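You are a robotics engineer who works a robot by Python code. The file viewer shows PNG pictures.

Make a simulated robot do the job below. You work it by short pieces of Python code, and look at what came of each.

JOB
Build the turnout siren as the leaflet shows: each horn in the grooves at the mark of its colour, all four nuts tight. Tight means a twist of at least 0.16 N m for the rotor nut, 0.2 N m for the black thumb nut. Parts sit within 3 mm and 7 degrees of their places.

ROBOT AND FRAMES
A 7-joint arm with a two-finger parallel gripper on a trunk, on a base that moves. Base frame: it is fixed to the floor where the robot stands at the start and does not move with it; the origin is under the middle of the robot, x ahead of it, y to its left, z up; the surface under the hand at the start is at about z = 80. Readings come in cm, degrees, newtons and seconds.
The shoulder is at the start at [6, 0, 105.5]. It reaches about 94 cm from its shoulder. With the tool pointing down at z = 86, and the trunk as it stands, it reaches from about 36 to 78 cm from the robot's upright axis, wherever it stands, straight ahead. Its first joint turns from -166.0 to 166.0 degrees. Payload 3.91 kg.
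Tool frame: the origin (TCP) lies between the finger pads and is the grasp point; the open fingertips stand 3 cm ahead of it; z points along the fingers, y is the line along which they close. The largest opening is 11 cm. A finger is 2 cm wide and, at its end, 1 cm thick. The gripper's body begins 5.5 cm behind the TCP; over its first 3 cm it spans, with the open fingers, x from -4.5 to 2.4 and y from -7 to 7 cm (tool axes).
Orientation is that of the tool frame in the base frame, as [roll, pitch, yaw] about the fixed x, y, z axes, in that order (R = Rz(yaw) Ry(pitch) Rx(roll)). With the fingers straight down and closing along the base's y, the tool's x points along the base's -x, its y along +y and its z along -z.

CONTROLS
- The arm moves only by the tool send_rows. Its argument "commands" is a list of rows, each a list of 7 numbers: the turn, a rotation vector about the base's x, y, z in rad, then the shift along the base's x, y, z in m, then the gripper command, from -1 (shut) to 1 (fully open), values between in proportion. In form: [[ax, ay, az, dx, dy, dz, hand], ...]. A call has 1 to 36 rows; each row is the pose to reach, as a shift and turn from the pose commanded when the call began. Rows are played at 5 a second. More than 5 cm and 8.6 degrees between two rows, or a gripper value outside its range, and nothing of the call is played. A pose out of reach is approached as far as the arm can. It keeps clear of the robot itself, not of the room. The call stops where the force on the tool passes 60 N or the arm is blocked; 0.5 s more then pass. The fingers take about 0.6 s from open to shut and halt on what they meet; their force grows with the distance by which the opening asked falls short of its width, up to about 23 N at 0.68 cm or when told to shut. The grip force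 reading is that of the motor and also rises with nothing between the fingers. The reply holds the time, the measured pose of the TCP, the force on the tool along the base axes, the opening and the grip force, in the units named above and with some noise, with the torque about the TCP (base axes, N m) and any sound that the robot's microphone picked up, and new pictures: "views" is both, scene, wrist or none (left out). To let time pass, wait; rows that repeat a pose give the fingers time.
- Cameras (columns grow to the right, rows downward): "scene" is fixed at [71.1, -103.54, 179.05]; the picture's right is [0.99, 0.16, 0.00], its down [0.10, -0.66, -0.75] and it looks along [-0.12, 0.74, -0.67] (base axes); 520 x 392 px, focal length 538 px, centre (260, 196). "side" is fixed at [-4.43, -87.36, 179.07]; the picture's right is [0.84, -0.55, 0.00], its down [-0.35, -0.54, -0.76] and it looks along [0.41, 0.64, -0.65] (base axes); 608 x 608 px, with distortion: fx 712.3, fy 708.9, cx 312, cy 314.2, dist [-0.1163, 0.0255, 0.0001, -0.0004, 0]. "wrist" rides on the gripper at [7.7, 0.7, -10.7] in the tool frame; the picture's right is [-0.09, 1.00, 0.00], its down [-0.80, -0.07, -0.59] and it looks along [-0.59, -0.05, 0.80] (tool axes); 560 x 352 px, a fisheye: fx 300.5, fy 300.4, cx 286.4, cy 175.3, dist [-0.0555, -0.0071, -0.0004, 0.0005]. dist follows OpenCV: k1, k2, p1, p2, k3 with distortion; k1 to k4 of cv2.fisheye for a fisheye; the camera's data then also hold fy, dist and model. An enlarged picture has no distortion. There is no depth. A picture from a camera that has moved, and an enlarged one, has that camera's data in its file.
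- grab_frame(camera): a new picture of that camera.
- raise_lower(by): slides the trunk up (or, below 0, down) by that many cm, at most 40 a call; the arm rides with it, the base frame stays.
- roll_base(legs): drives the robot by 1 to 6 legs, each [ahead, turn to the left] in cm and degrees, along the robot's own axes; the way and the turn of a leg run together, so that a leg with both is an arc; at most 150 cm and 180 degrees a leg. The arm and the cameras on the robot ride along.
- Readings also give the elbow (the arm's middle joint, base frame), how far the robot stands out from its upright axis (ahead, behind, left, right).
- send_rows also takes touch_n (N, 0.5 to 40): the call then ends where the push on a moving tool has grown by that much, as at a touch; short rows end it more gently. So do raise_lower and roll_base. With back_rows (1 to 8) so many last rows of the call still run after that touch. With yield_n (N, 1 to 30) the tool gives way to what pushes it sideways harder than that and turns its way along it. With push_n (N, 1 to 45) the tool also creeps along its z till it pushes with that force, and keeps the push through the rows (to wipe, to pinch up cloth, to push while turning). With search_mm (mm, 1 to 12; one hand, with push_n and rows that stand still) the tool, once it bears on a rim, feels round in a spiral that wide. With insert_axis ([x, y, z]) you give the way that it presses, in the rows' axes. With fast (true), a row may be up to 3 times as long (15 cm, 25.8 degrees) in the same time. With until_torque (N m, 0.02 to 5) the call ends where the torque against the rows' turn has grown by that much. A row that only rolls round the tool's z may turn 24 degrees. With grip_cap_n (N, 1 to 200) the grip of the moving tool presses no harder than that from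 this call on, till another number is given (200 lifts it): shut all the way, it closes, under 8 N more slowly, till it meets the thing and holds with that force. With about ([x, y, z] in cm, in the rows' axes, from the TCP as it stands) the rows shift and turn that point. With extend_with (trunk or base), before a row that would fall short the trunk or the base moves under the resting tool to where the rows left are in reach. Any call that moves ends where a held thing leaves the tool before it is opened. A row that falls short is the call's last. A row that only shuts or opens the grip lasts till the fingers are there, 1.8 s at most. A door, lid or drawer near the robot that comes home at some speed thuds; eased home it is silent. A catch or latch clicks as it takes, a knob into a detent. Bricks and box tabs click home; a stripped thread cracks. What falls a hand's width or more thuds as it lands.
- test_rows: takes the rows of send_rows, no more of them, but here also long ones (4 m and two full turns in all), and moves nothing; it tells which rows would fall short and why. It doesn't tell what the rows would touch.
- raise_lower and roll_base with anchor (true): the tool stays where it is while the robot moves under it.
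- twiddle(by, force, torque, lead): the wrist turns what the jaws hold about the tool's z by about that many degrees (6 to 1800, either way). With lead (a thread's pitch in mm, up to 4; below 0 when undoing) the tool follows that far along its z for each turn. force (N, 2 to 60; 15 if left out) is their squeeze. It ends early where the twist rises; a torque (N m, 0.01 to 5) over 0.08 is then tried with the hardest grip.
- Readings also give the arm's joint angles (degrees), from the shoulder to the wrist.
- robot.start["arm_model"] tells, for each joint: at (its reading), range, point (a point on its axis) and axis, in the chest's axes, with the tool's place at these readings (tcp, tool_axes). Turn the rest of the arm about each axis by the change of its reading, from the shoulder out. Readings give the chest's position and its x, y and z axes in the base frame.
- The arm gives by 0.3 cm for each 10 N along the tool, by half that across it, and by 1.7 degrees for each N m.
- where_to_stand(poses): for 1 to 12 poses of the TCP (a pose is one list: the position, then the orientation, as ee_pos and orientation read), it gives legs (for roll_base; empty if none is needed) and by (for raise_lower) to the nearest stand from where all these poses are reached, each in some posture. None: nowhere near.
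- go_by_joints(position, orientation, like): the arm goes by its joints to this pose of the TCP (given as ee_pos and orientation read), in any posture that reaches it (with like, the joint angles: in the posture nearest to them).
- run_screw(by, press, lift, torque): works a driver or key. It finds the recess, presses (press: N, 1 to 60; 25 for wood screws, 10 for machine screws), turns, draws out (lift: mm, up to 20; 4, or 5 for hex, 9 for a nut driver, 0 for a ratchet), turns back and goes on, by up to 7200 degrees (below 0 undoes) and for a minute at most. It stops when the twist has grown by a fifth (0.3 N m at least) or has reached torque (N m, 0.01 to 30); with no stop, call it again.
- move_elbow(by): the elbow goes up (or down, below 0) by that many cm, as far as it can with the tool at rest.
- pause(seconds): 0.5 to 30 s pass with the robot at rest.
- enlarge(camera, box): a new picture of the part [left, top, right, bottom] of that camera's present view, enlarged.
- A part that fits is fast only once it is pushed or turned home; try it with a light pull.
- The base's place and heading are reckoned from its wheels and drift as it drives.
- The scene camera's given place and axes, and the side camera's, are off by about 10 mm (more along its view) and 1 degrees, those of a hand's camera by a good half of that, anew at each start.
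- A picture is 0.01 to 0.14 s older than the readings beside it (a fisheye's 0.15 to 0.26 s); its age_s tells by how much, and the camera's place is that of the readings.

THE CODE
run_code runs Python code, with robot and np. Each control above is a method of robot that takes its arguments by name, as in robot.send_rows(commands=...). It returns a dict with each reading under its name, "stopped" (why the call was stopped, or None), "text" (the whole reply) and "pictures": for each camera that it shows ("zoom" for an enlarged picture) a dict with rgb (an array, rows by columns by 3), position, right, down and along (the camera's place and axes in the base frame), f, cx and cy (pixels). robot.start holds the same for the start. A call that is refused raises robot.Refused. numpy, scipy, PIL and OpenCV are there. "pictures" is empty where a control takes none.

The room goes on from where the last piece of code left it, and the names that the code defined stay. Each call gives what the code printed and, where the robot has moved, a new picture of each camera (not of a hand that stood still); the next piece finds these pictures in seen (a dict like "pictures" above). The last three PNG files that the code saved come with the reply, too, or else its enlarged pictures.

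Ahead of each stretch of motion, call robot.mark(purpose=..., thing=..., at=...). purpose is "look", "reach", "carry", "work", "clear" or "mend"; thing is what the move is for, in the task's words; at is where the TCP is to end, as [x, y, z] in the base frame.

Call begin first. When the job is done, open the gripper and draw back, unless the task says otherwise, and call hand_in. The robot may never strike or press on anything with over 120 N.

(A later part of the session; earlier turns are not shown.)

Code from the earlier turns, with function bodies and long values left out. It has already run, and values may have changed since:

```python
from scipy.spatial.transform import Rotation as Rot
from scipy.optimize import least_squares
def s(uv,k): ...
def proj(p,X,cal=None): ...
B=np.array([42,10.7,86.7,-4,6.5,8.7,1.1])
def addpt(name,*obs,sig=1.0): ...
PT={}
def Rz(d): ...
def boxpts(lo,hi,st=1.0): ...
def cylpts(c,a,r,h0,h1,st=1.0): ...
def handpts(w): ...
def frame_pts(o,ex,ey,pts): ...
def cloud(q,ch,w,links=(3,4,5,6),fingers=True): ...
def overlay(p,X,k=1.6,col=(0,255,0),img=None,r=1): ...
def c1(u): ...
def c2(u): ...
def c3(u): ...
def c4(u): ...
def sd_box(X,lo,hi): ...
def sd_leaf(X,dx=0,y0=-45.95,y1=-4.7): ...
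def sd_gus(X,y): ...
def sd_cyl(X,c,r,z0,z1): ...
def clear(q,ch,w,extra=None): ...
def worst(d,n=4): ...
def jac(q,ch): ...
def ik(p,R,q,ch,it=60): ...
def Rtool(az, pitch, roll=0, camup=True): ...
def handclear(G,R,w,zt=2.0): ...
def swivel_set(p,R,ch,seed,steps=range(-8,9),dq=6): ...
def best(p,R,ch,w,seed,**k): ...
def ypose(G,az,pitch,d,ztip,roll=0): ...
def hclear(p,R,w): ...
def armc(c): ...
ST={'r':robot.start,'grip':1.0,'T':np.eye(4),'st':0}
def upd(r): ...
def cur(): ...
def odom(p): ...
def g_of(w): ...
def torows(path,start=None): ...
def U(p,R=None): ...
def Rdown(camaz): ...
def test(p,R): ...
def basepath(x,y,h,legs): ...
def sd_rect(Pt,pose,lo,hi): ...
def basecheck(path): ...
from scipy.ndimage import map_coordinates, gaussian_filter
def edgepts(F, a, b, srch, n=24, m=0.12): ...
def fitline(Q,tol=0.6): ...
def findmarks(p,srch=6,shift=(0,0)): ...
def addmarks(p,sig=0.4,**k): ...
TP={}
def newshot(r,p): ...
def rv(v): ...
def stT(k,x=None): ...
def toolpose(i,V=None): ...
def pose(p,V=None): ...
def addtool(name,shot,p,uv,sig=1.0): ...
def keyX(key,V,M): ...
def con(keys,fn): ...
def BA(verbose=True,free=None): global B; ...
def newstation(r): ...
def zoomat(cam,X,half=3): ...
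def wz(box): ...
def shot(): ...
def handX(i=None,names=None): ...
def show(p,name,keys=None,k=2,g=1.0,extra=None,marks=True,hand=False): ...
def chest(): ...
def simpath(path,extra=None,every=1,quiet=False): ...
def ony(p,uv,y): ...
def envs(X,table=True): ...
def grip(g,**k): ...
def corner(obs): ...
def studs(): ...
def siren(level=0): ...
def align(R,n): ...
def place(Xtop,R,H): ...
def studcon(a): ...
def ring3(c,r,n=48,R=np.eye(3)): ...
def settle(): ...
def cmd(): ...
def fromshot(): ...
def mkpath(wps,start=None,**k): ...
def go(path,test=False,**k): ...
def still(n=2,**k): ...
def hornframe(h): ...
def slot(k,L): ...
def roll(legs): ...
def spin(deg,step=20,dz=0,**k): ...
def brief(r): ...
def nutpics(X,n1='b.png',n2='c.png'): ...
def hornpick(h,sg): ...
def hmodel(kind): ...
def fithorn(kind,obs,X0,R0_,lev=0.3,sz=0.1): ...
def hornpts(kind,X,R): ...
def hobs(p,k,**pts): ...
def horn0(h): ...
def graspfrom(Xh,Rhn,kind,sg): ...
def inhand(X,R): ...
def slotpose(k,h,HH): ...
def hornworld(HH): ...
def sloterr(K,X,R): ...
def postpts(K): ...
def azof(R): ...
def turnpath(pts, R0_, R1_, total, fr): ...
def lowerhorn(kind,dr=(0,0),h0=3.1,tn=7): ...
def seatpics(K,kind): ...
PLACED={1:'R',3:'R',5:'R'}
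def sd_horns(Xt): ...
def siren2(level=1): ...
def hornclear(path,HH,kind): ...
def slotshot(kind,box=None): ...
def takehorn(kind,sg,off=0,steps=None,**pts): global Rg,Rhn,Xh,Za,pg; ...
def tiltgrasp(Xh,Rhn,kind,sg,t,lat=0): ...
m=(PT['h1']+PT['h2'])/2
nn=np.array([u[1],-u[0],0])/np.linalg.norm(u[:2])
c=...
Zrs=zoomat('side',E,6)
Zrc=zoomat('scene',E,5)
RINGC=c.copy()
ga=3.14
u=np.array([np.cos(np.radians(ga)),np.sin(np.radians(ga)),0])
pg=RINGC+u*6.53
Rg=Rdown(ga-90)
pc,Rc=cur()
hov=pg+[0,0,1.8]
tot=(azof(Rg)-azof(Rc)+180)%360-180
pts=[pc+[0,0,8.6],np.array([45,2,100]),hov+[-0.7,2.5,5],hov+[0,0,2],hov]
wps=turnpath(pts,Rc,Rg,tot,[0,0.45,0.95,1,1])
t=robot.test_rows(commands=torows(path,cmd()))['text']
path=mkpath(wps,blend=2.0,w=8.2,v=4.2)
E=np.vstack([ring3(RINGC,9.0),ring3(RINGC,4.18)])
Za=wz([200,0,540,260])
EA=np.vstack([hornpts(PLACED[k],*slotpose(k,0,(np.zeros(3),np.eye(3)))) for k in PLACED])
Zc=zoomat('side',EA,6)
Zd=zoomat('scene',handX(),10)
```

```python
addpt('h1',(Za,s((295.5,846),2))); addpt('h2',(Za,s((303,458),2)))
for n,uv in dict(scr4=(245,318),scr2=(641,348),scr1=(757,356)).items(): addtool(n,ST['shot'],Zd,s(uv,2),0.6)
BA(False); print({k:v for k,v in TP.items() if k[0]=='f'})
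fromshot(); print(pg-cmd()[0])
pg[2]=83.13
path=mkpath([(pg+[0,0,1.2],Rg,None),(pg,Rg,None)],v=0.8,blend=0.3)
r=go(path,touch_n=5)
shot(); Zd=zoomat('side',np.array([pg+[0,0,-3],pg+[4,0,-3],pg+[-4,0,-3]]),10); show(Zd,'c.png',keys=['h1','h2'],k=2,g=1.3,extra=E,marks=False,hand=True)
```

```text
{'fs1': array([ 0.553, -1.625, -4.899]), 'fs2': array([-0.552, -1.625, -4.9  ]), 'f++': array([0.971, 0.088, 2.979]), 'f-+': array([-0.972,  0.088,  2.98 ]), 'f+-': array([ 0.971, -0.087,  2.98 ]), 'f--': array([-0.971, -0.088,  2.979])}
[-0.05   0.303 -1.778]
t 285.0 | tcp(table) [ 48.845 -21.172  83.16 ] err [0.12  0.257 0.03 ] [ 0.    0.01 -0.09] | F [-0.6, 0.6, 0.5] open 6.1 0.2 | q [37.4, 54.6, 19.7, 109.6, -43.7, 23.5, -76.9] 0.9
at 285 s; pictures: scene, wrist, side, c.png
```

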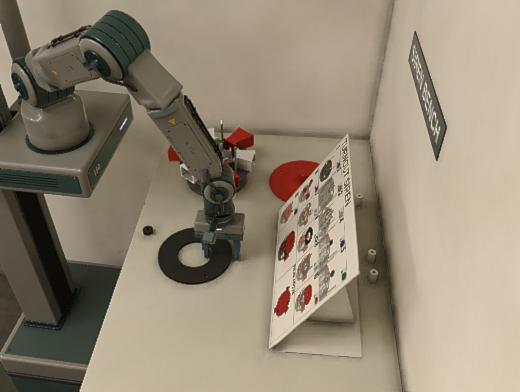

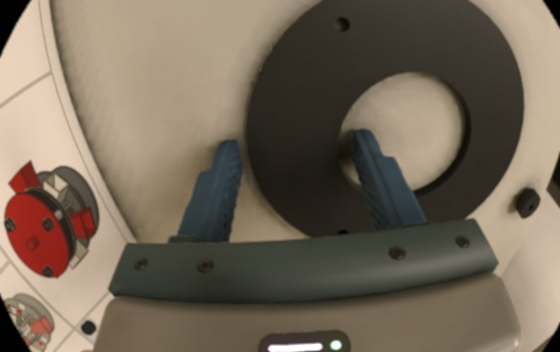

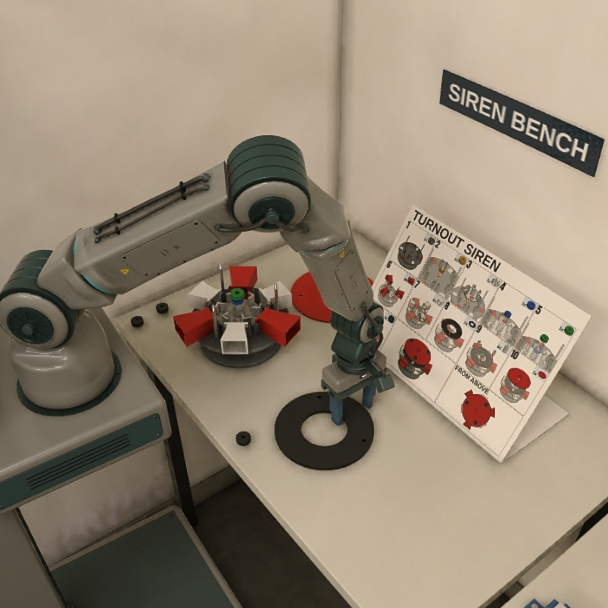

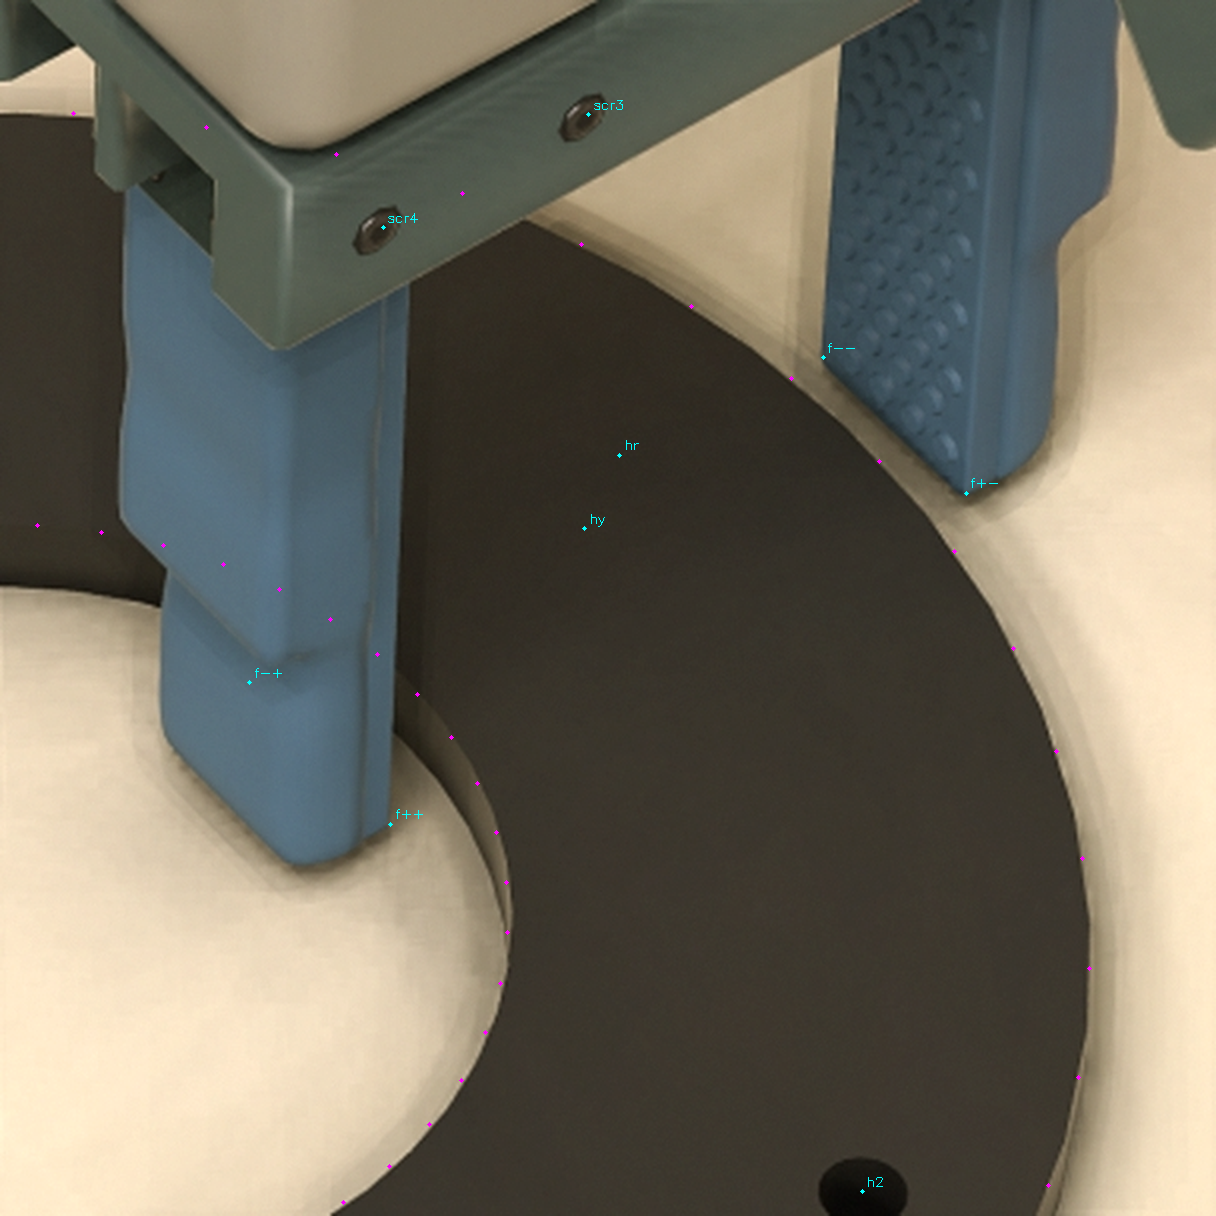

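```python
grip(-1); shot()
def silh(p,C,R,r,h,inner=False,n=120):
    # silhouette points (model frame) of a flat cylinder: top z=0, bottom z=-h
    o,_=pose(p); ol=R.T@(o-C); a=np.arange(n)*2*np.pi/n; u=np.c_[np.cos(a),np.sin(a),0*a]
    facing=(u@ol-r)>0
    z=np.where(facing!=inner,-h,0.)
    return u*r+np.c_[0*a,0*a,z],u*(-1 if inner else 1)
def edgeobs(p,C,R,pts,nrm,F,srch=8,thr=6,mask=None):
    X=C+pts@R.T; uv=proj(p,X); t=proj(p,X+np.cross([0,0,1.],nrm)@R.T*0.05)-uv; t/=np.linalg.norm(t,axis=1)[:,None]
    nn=np.c_[t[:,1],-t[:,0]]; nn*=np.sign(np.sum(nn*(proj(p,X+nrm@R.T*0.05)-uv),1))[:,None]
    H,W=F.shape; out=[]; ss=np.arange(-srch,srch+.01,.25)
    for i in range(len(pts)):
        if not(srch+2<uv[i,0]<W-srch-3 and srch+2<uv[i,1]<H-srch-3): continue
        if mask is not None and not mask(pts[i]): continue
        pr=np.mean([map_coordinates(F,(uv[i]+t[i]*k+ss[:,None]*nn[i])[:,::-1].T,order=1) for k in(-1.5,0,1.5)],0)
        g=np.gradient(pr,.25); j=np.argmax(g)
        if g[j]>thr and 2<j<len(ss)-3:
            w=np.maximum(g[max(0,j-6):j+7]-g[j]*.5,0); d=(w@ss[max(0,j-6):j+7])/w.sum(); out.append((p,pts[i],uv[i]+d*nn[i],nn[i]))
    return out
def fitdisc(C0,R0_,edges,points,pri=(2,2,2,0.3,0.3,0.3),ws=None):
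    def res(x):
        R=rv(x[:3])@R0_; C=C0+x[3:]; r=[]
        by={}
        for e in edges: by.setdefault(id(e[0]),[]).append(e)
        for L in by.values():
            uv=proj(L[0][0],C+np.array([e[1] for e in L])@R.T); r.append(np.sum((uv-np.array([e[2] for e in L]))*np.array([e[3] for e in L]),1)/1.0)
        for p,m,uv in points: r.append((proj(p,C+R@m)[0]-uv)/0.25)
        return np.r_[np.concatenate(r),np.r_[np.degrees(x[:3]),x[3:]]/pri]
    o=least_squares(res,np.zeros(6),loss='soft_l1'); print('disc fit n',len(edges),'med',np.median(np.abs(o.fun)).round(2),'turn',np.degrees(o.x[:3]).round(2),'shift',o.x[3:].round(3),'pts',(o.fun[-6-2*len(points):-6]*0.25).round(1) if points else '')
    return C0+o.x[3:],rv(o.x[:3])@R0_
RH={'h1':np.array([3.8,6.582,0]),'h2':np.array([3.8,-6.582,0]),'h3':np.array([-7.6,0,0])}
def ringE(C,R): return np.vstack([ring3(C,9,R=R),ring3(C,4.18,R=R)]+[ring3(C+R@h,0.365,8,R) for h in RH.values()])
RC_,RR_=RINGC.copy(),Rz(3.14)
Za=wz([200,0,540,260]); Zc=zoomat('side',ringE(RC_,RR_),6); Zd=zoomat('scene',ringE(RC_,RR_),5)
for Z,n in((Za,'a.png'),(Zc,'b.png'),(Zd,'c.png')): show(Z,n,keys=[],k=2,g=1.8,extra=ringE(RC_,RR_),marks=False)
```

```text
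t 286.1 None open 4.69 22.9 F [0.8, -0.2, 0.2] [ 48.834 -21.192  83.16 ] []
at 286 s; pictures: scene, wrist, side, a.png, b.png, c.png
```

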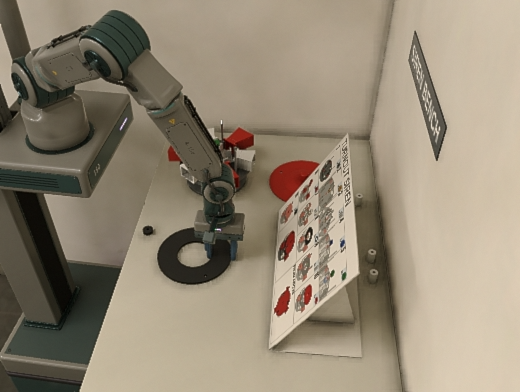

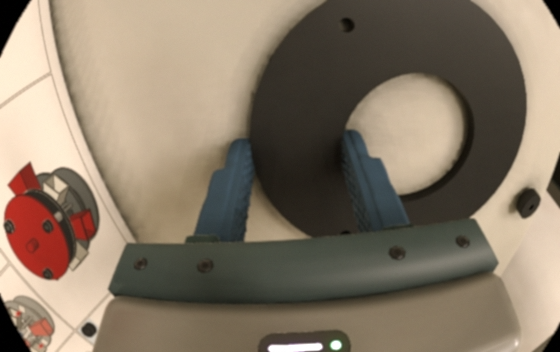

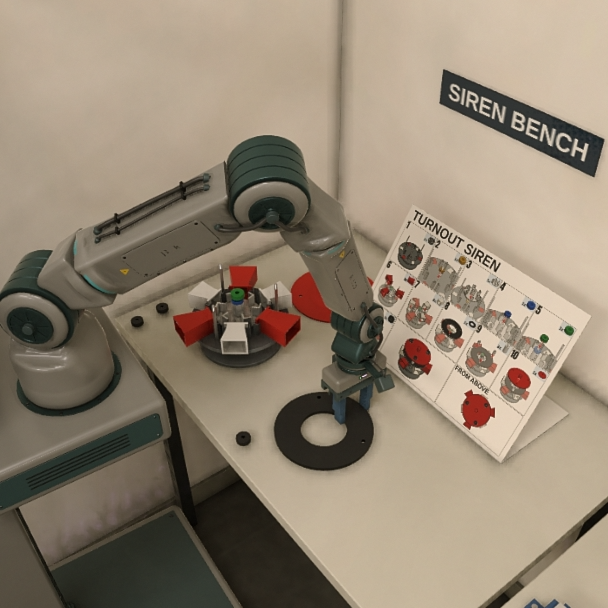

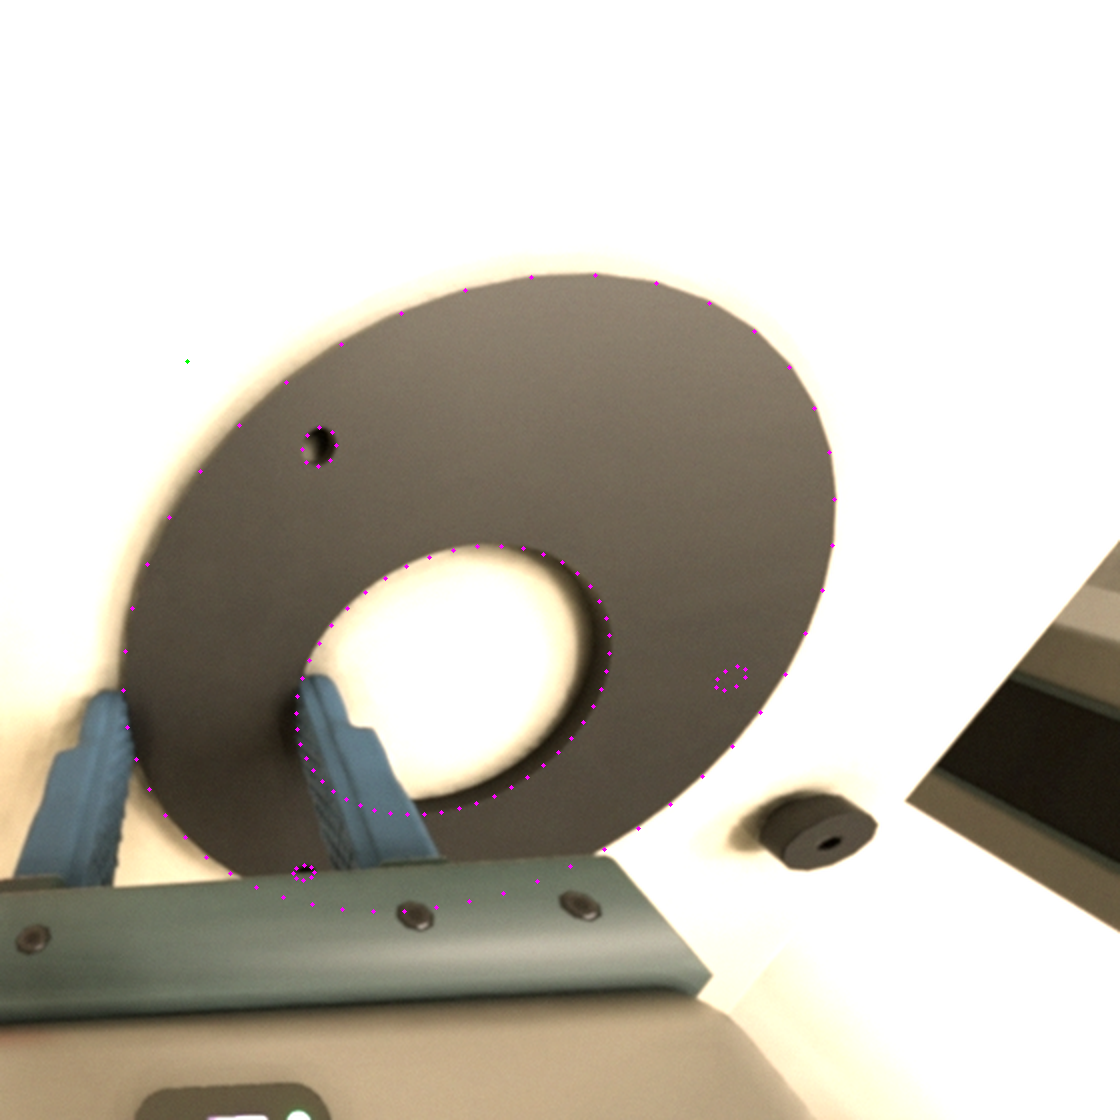

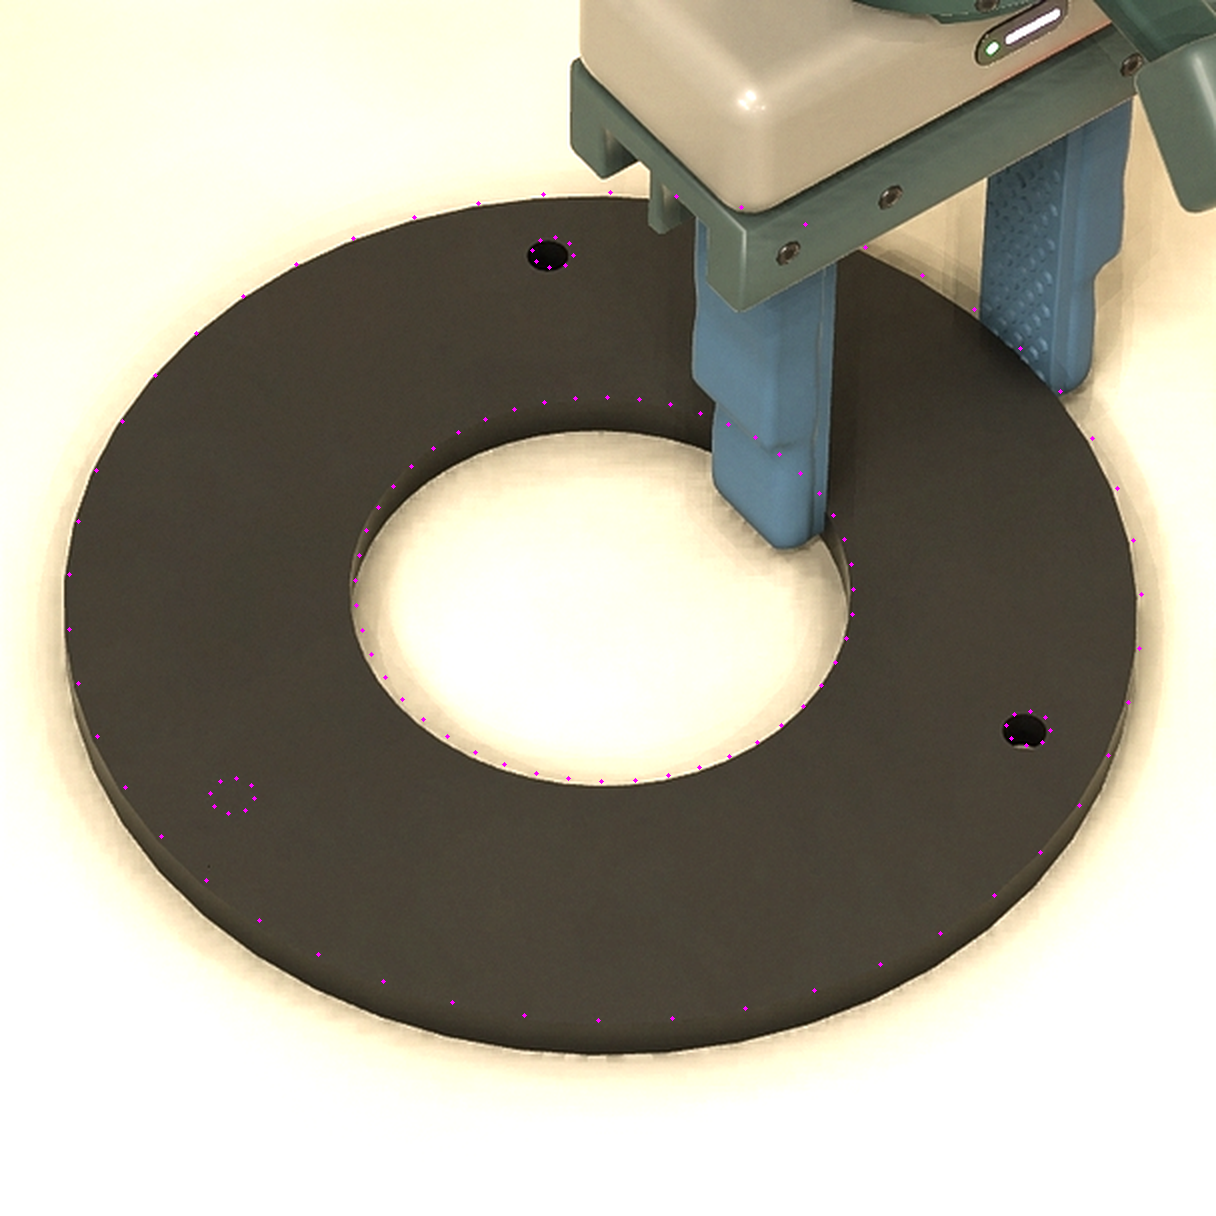

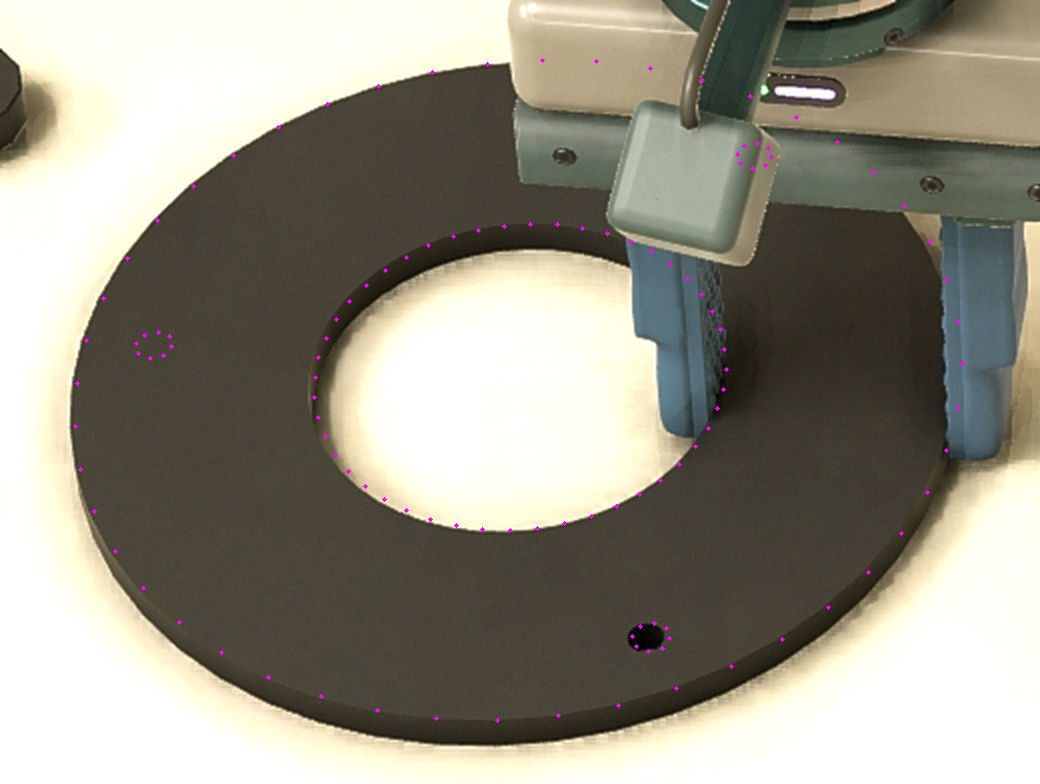

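```python
def gray(p,sg=0.7): return gaussian_filter(p['rgb'].astype(float).mean(2),sg)
def ringedges(p,C,R,srch=6,thr=5):
    F=gray(p); out=[]
    for r_,inn in((9.0,False),(4.18,True)):
        pts,nr=silh(p,C,R,r_,0.8,inn); out+=edgeobs(p,C,R,pts,nr,F,srch,thr,mask=lambda m:not(m[0]>3 and abs(m[1])<2.2))
    return out
ed=ringedges(Za,RC_,RR_)+ringedges(Zc,RC_,RR_)+ringedges(Zd,RC_,RR_)
RC_,RR_=fitdisc(RC_,RR_,ed,[(Za,RH['h2'],s((319.5,446),2)),(Zc,RH['h1'],s((548,255),2)),(Zc,RH['h2'],s((1024.5,730.5),2)),(Zd,RH['h2'],s((646,637),2))])
HG_=inhand(RC_,RR_)
def ringpose(h,HG):  # h: ring's underside above the plate
    Rk=Rz(B[3]+30); R=Rk@HG[1].T; return B[:3]+[0,0,h+0.8]-R@HG[0],R
ph,Rh=ringpose(8.57+0.9,HG_); pc,Rc=cmd(); tot=(azof(Rh)-azof(Rc)+180)%360-180; print(ph,tot)
robot.mark(purpose='carry',thing='black ring',at=[float(v) for v in ringpose(3.55,HG_)[0]])
wps=turnpath([pc+[0,0,3],pc+[0,2.5,12]],Rc,Rh,tot,[0,0.2])
path=mkpath(wps,v=3.0,blend=2,ease=3); r=go(path); settle()
C1,R1=hornworld(HG_)
Za=wz([200,0,540,260]); Zc=zoomat('side',ringE(C1,R1),6); Zd=zoomat('scene',ringE(C1,R1),5)
for Z,n in((Za,'a.png'),(Zc,'b.png'),(Zd,'c.png')): show(Z,n,keys=[],k=2,g=1.8,extra=ringE(C1,R1),marks=False)
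```

```text
disc fit n 521 med 0.5 turn [-0.02 -0.12  0.03] shift [-0.083  0.003 -0.034] pts [ 1.4  0.6  0.   0.1 -0.2  0.   0.5  0. ]
in hand [0.105 6.638 2.424] [179.98   0.08 -89.98]
[48.706 14.653 98.874] 23.81101600140451
t 288.3 | tcp(table) [ 48.975 -18.816  95.23 ] err [0.068 0.116 0.1  ] [-0.14  0.27  0.15] | F [0.4, -0.4, -2.2] open 4.69 23.9 | q [43.8, 40.3, 31.7, 114.2, -35.9, 35.7, -85.5] 0.9
at 289 s; pictures: scene, wrist, side, a.png, b.png, c.png
```

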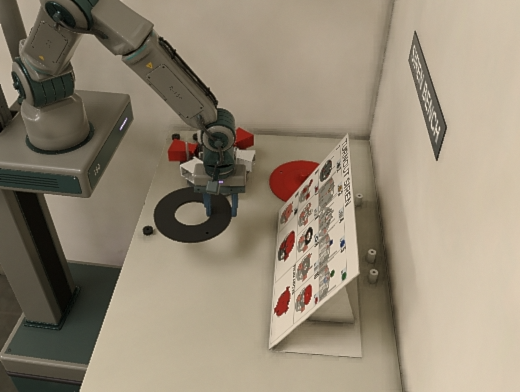

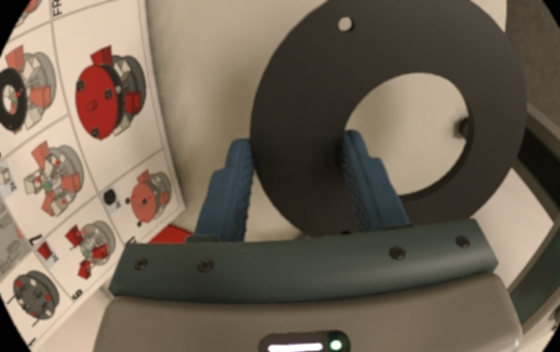

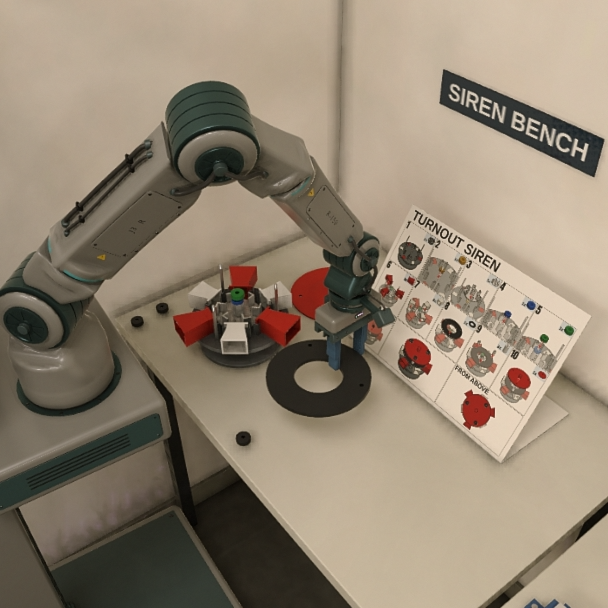

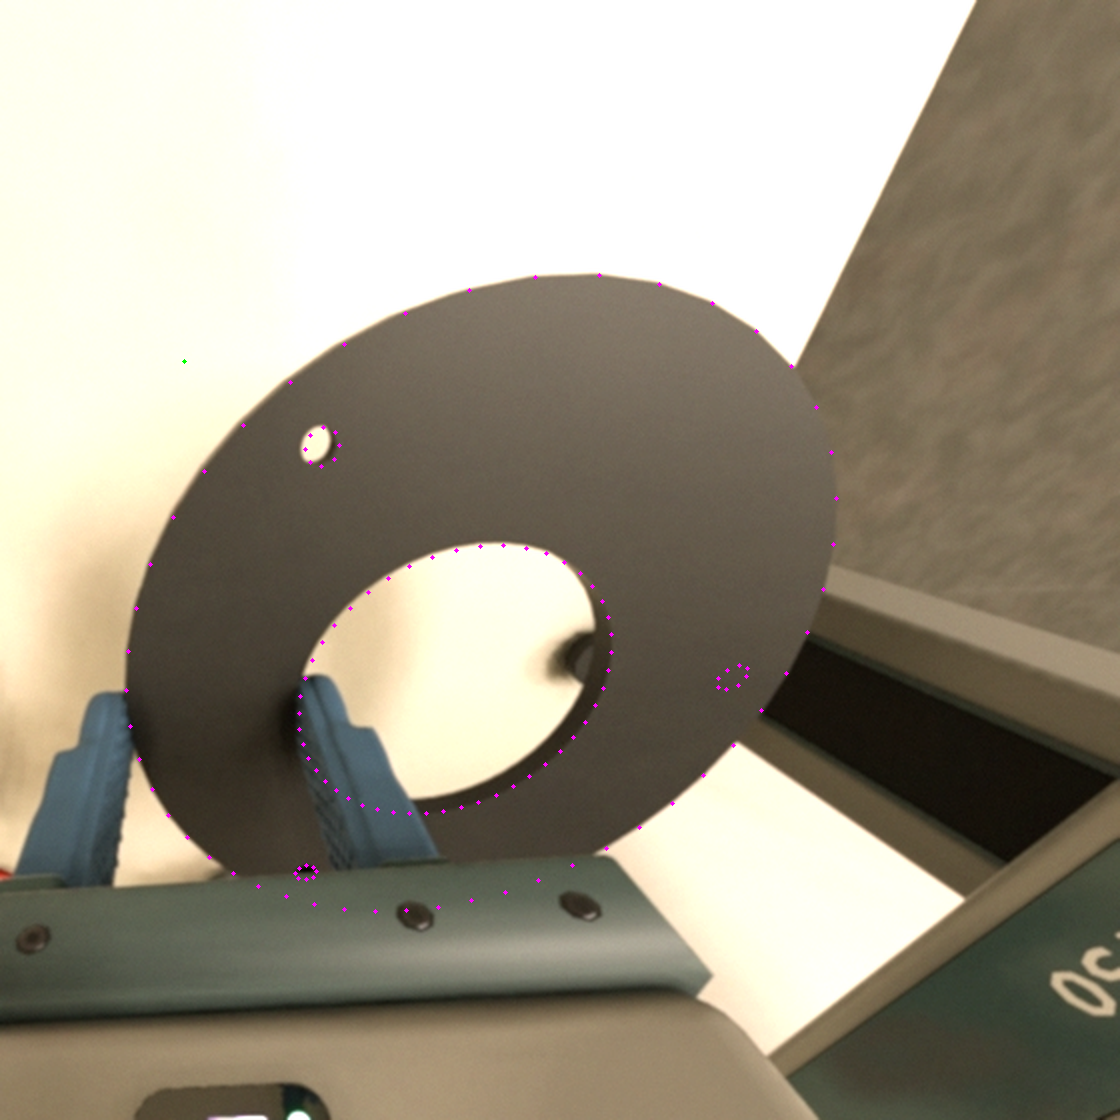

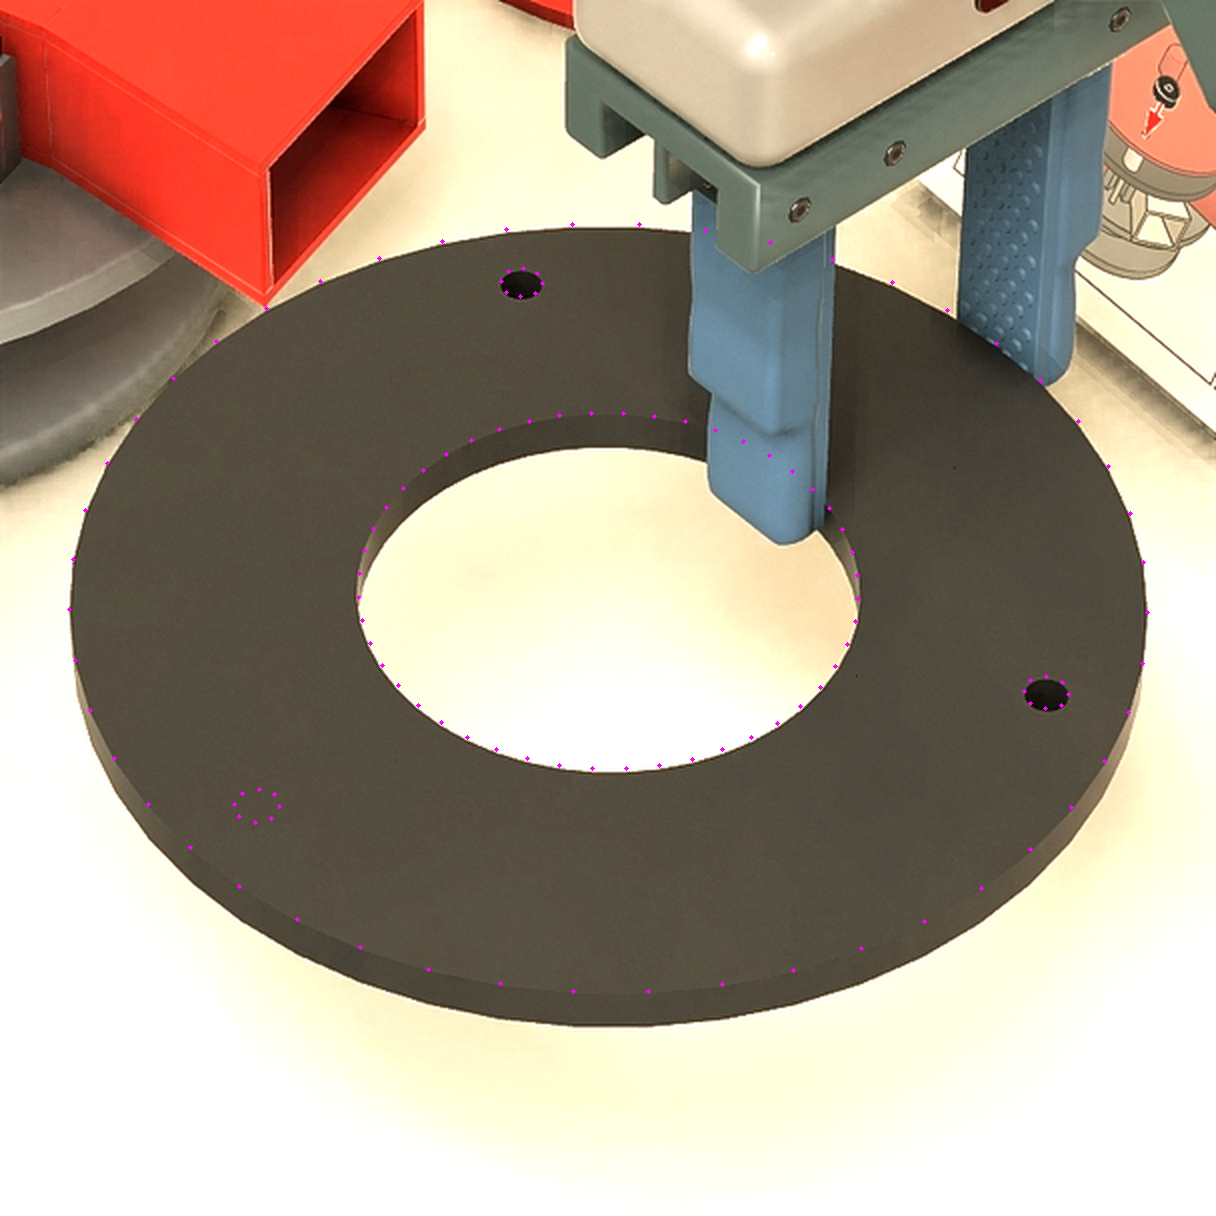

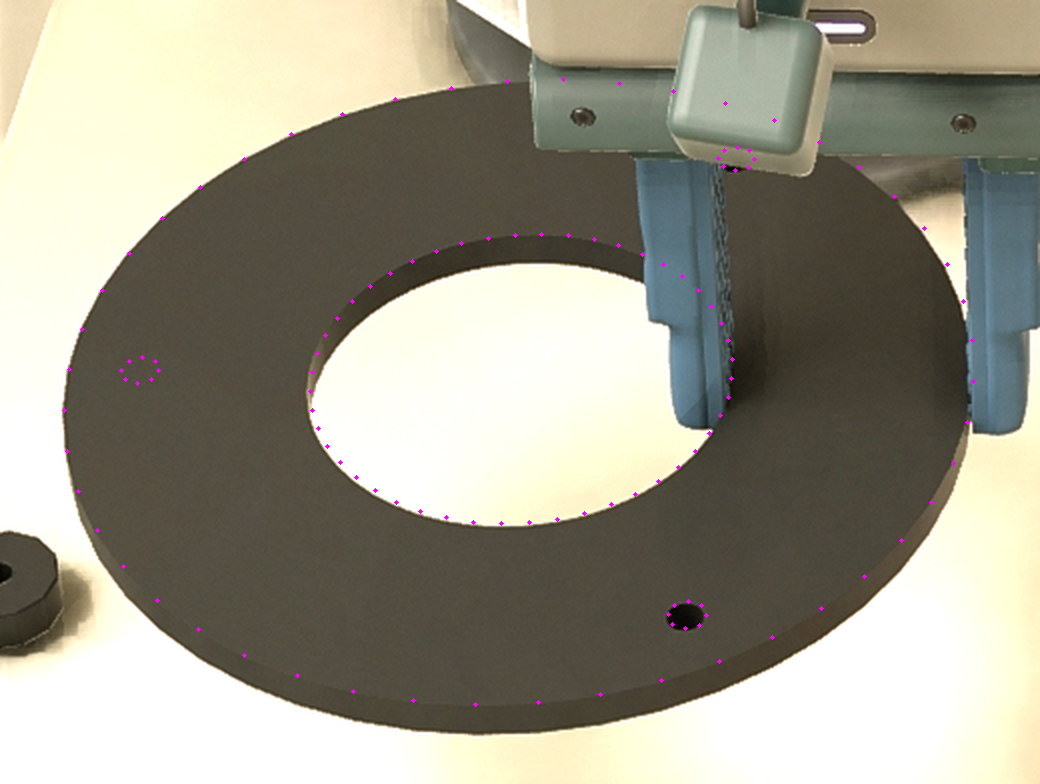

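```python
ed=ringedges(Zc,C1,R1)+ringedges(Zd,C1,R1)+ringedges(Za,C1,R1)
C2,R2=fitdisc(C1,R1,ed,[(Za,RH['h2'],s((319.5,445),2)),(Zc,RH['h1'],s((521.5,284.5),2)),(Zc,RH['h2'],s((1047,695),2)),(Zd,RH['h2'],s((685,616),2))])
HG2=inhand(C2,R2)
HG_=((HG_[0]+HG2[0])/2,rv(Rot.from_matrix(HG2[1]@HG_[1].T).as_rotvec()/2)@HG_[1])
ph,Rh=ringpose(8.57+0.65,HG_); pc,Rc=cmd(); tot=(azof(Rh)-azof(Rc)+180)%360-180
wps=turnpath([np.array([49.8,-6,100.3]),ph+[0,-1.5,1.7],ph],Rc,Rh,tot,[0.3,1,1])
path=mkpath(wps,v=3.6,blend=2.5,ease=3); simpath(path,siren2(1),quiet=True)
for q in path: print((q[0]+q[1]@HG_[0]).round(1),end=' ')
r=go(path); settle()
C1,R1=hornworld(HG_); E=np.vstack([ringE(C1,R1)])
Za=wz([200,0,540,260]); Zc=zoomat('side',E,14); Zd=zoomat('scene',E,10)
for Z,n in((Za,'a.png'),(Zc,'b.png'),(Zd,'c.png')): show(Z,n,keys=['stA','stB','stC'],k=2,g=1.6,extra=E,marks=False)
def ringerr(C,R,HS=None):
    for h,st in (HS or (('h1','stB'),('h2','stC'),('h3','stA'))): print(h,(C+R@(RH[h]-[0,0,0.8])-PT[st]).round(3),end=' ')
    print()
ringerr(C1,R1)
```

```text
disc fit n 531 med 0.46 turn [-0.    0.15  0.01] shift [-0.024 -0.029 -0.015] pts [ 1.9  0.3 -0.3  0.1 -0.7  0.1  0.1  0.3]
in hand [0.13  6.667 2.44 ] [180.    -0.08 -89.99]
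least clearance 7 [('fing-studC', 2.54), ('fing-spindle', 6.92)] max ik err 0.0 rows 12 end q [ 12.  37.  39. 116. -37.  40. -65.]
[ 43.6 -15.7  93. ] [ 43.6 -14.2  93.9] [ 43.5 -11.8  95.3] [43.4 -9.  97.1] [43.3 -5.9 97.9] [43.2 -2.6 97.9] [43.1  0.7 97.9] [43.   4.  97.9] [42.9  7.2 97.9] [42.8  9.9 97.7] [42.8 11.2 96.6] [42.8 11.5 96.2] t 291.6 | tcp(table) [49.689 11.033 98.832] err [-0.014  0.144  0.191] [-0.01  0.    0.21] | F [1.0, 0.1, -1.4] open 4.69 23.1 | q [11.0, 36.7, 38.5, 116.0, -35.9, 39.6, -65.8] 0.9
h1 [0.05  0.152 0.829] h2 [0.105 0.179 0.81 ] h3 [0.103 0.117 0.81 ]
at 292 s; pictures: scene, wrist, side, a.png, b.png, c.png
```

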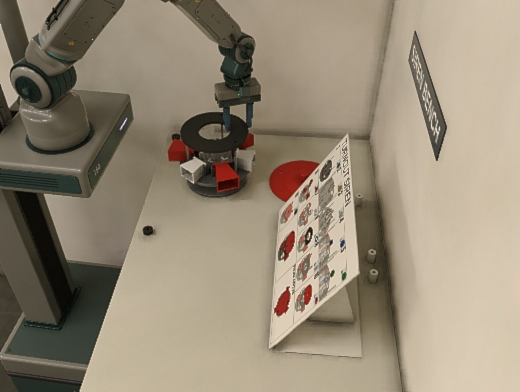

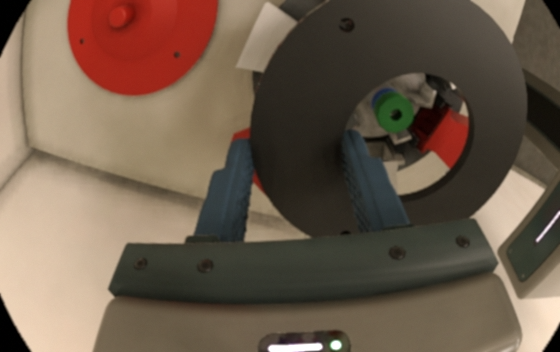

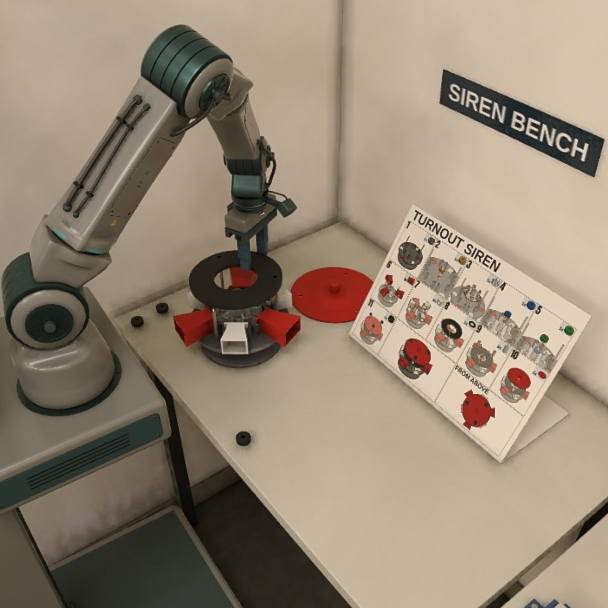

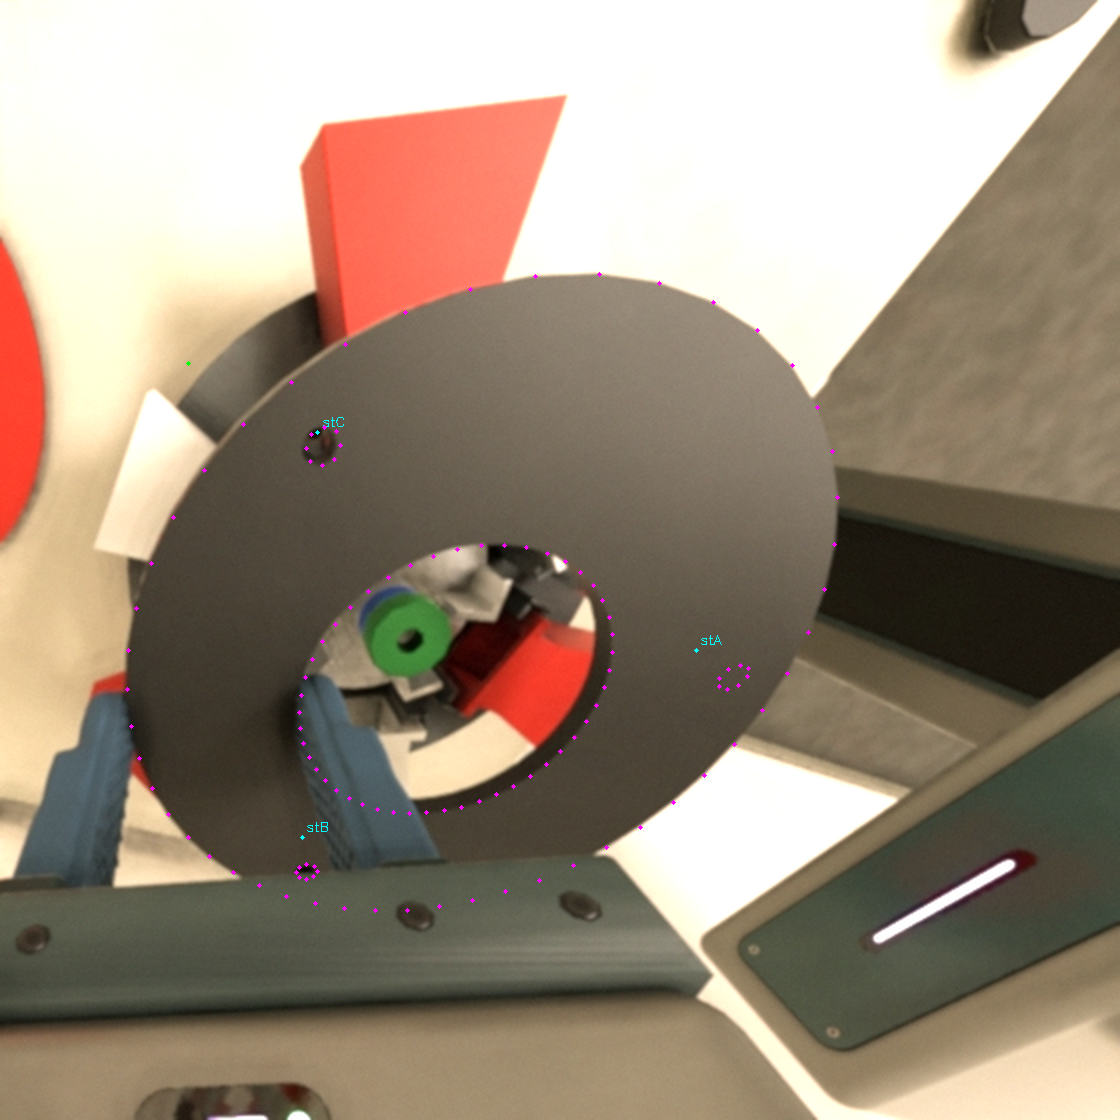

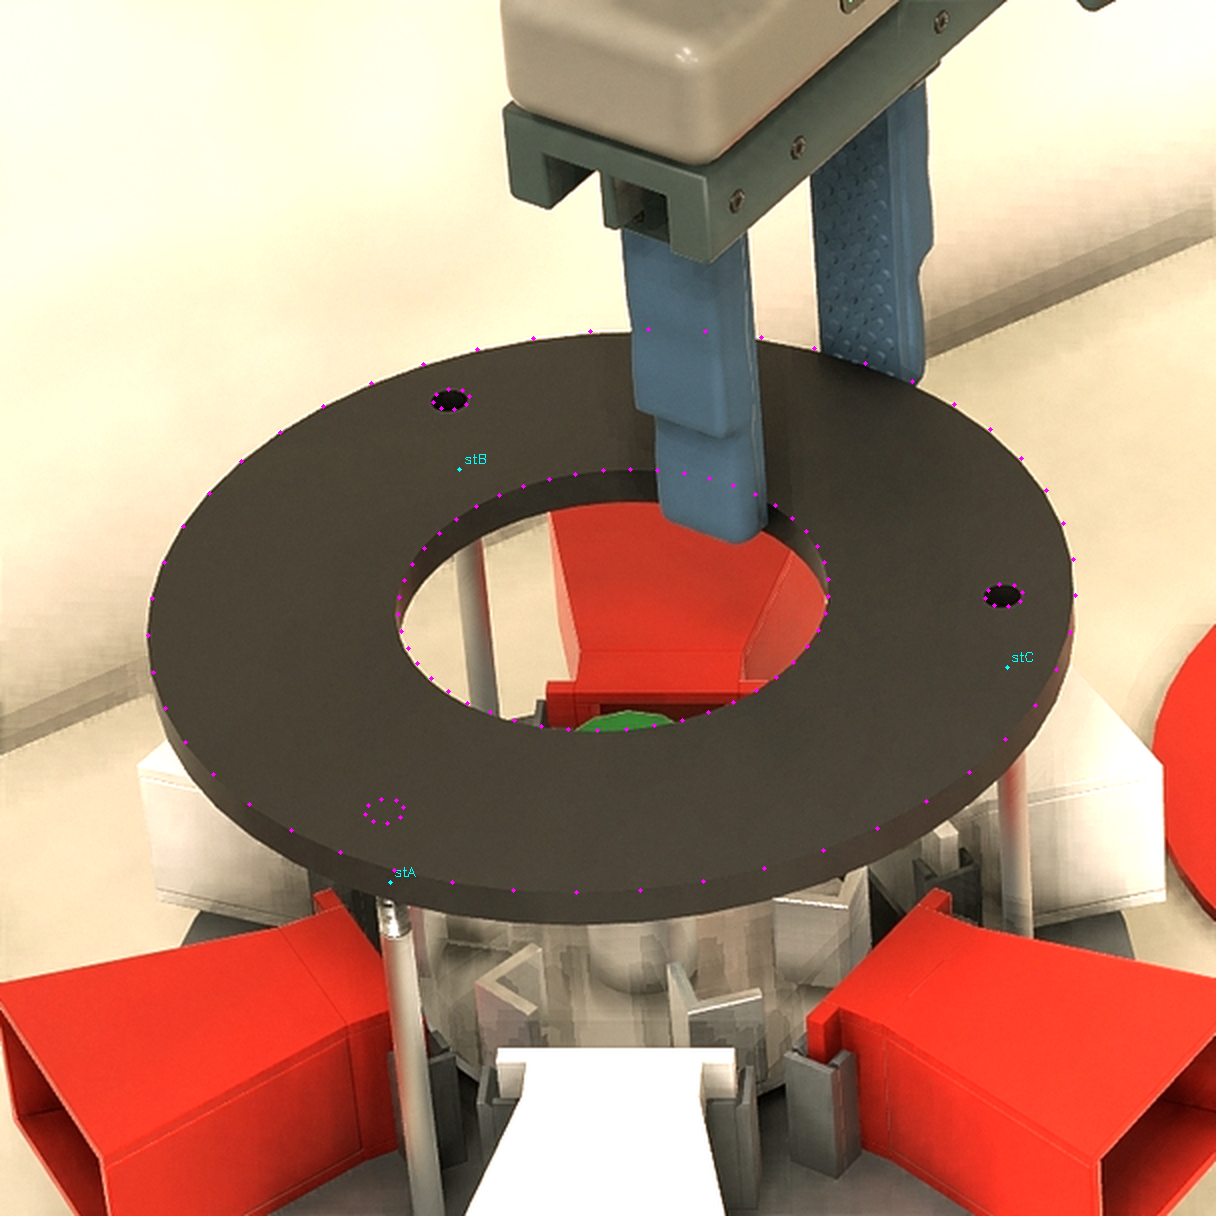

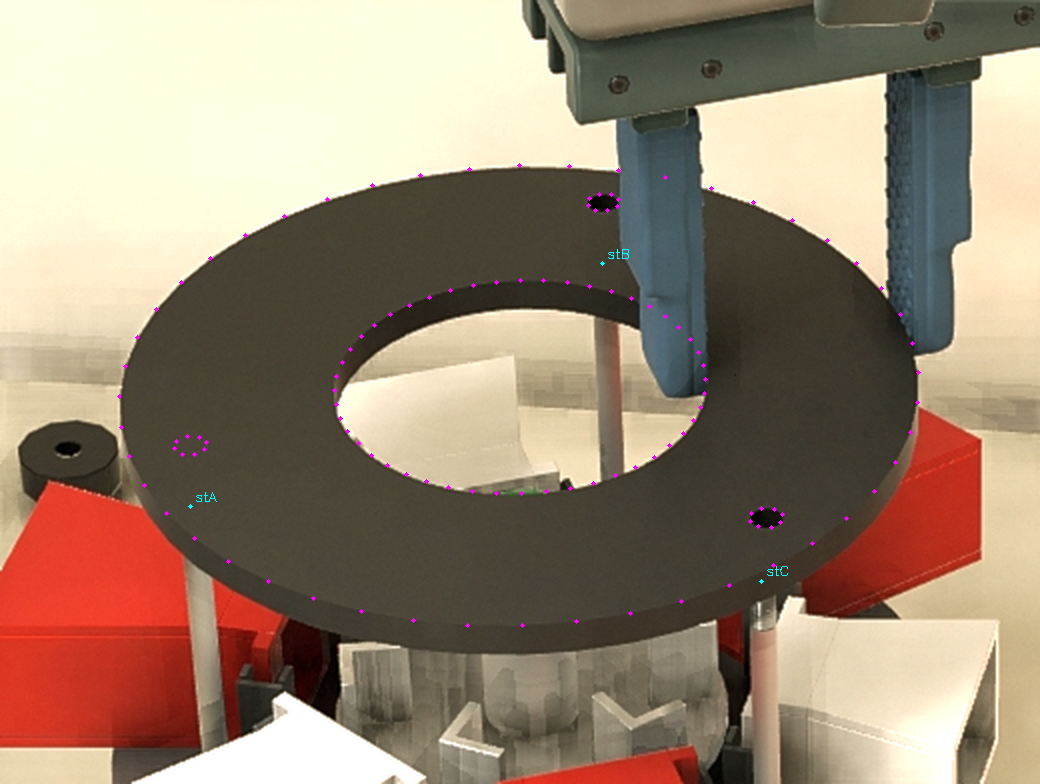

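```python
ed=ringedges(Zc,C1,R1)+ringedges(Zd,C1,R1)
C2,R2=fitdisc(C1,R1,ed,[(Zc,RH['h1'],s((449.5,401),2)),(Zc,RH['h2'],s((1003,596),2)),(Zd,RH['h2'],s((766,518),2)),(Zd,RH['h1'],s((602.5,202.5),2))],pri=(0.3,0.3,2,0.3,0.3,0.3))
ringerr(C2,R2)
Zh=zoomat('wrist',np.array([C1+R1@RH['h2']]),16)
show(Zh,'a.png',keys=['stC'],k=2,g=2.2,extra=np.vstack([ring3(C1+R1@RH['h2'],0.365,16),ring3(C1+R1@RH['h2']-[0,0,.8],0.365,16),ring3(PT['stC']-[0,0,0.1],0.29,24)]),marks=False)
E2=np.vstack([hornpts(PLACED[k],*slotpose(k,0,(np.zeros(3),np.eye(3)))) for k in (0,5)]+[np.array([B[:3]+[0,0,6.42]])])
show(Za,'b.png',keys=[],k=2,g=1.2,extra=E2,marks=False)
```

```text
disc fit n 379 med 0.4 turn [-0.14  0.19  0.07] shift [-0.014  0.063 -0.051] pts [-0.2 -0.1 -0.7  0.   0.  -0.   0.1  0.2]
h1 [0.025 0.214 0.758] h2 [0.093 0.247 0.749] h3 [0.091 0.171 0.789]
at 292 s; pictures: a.png, b.png
```

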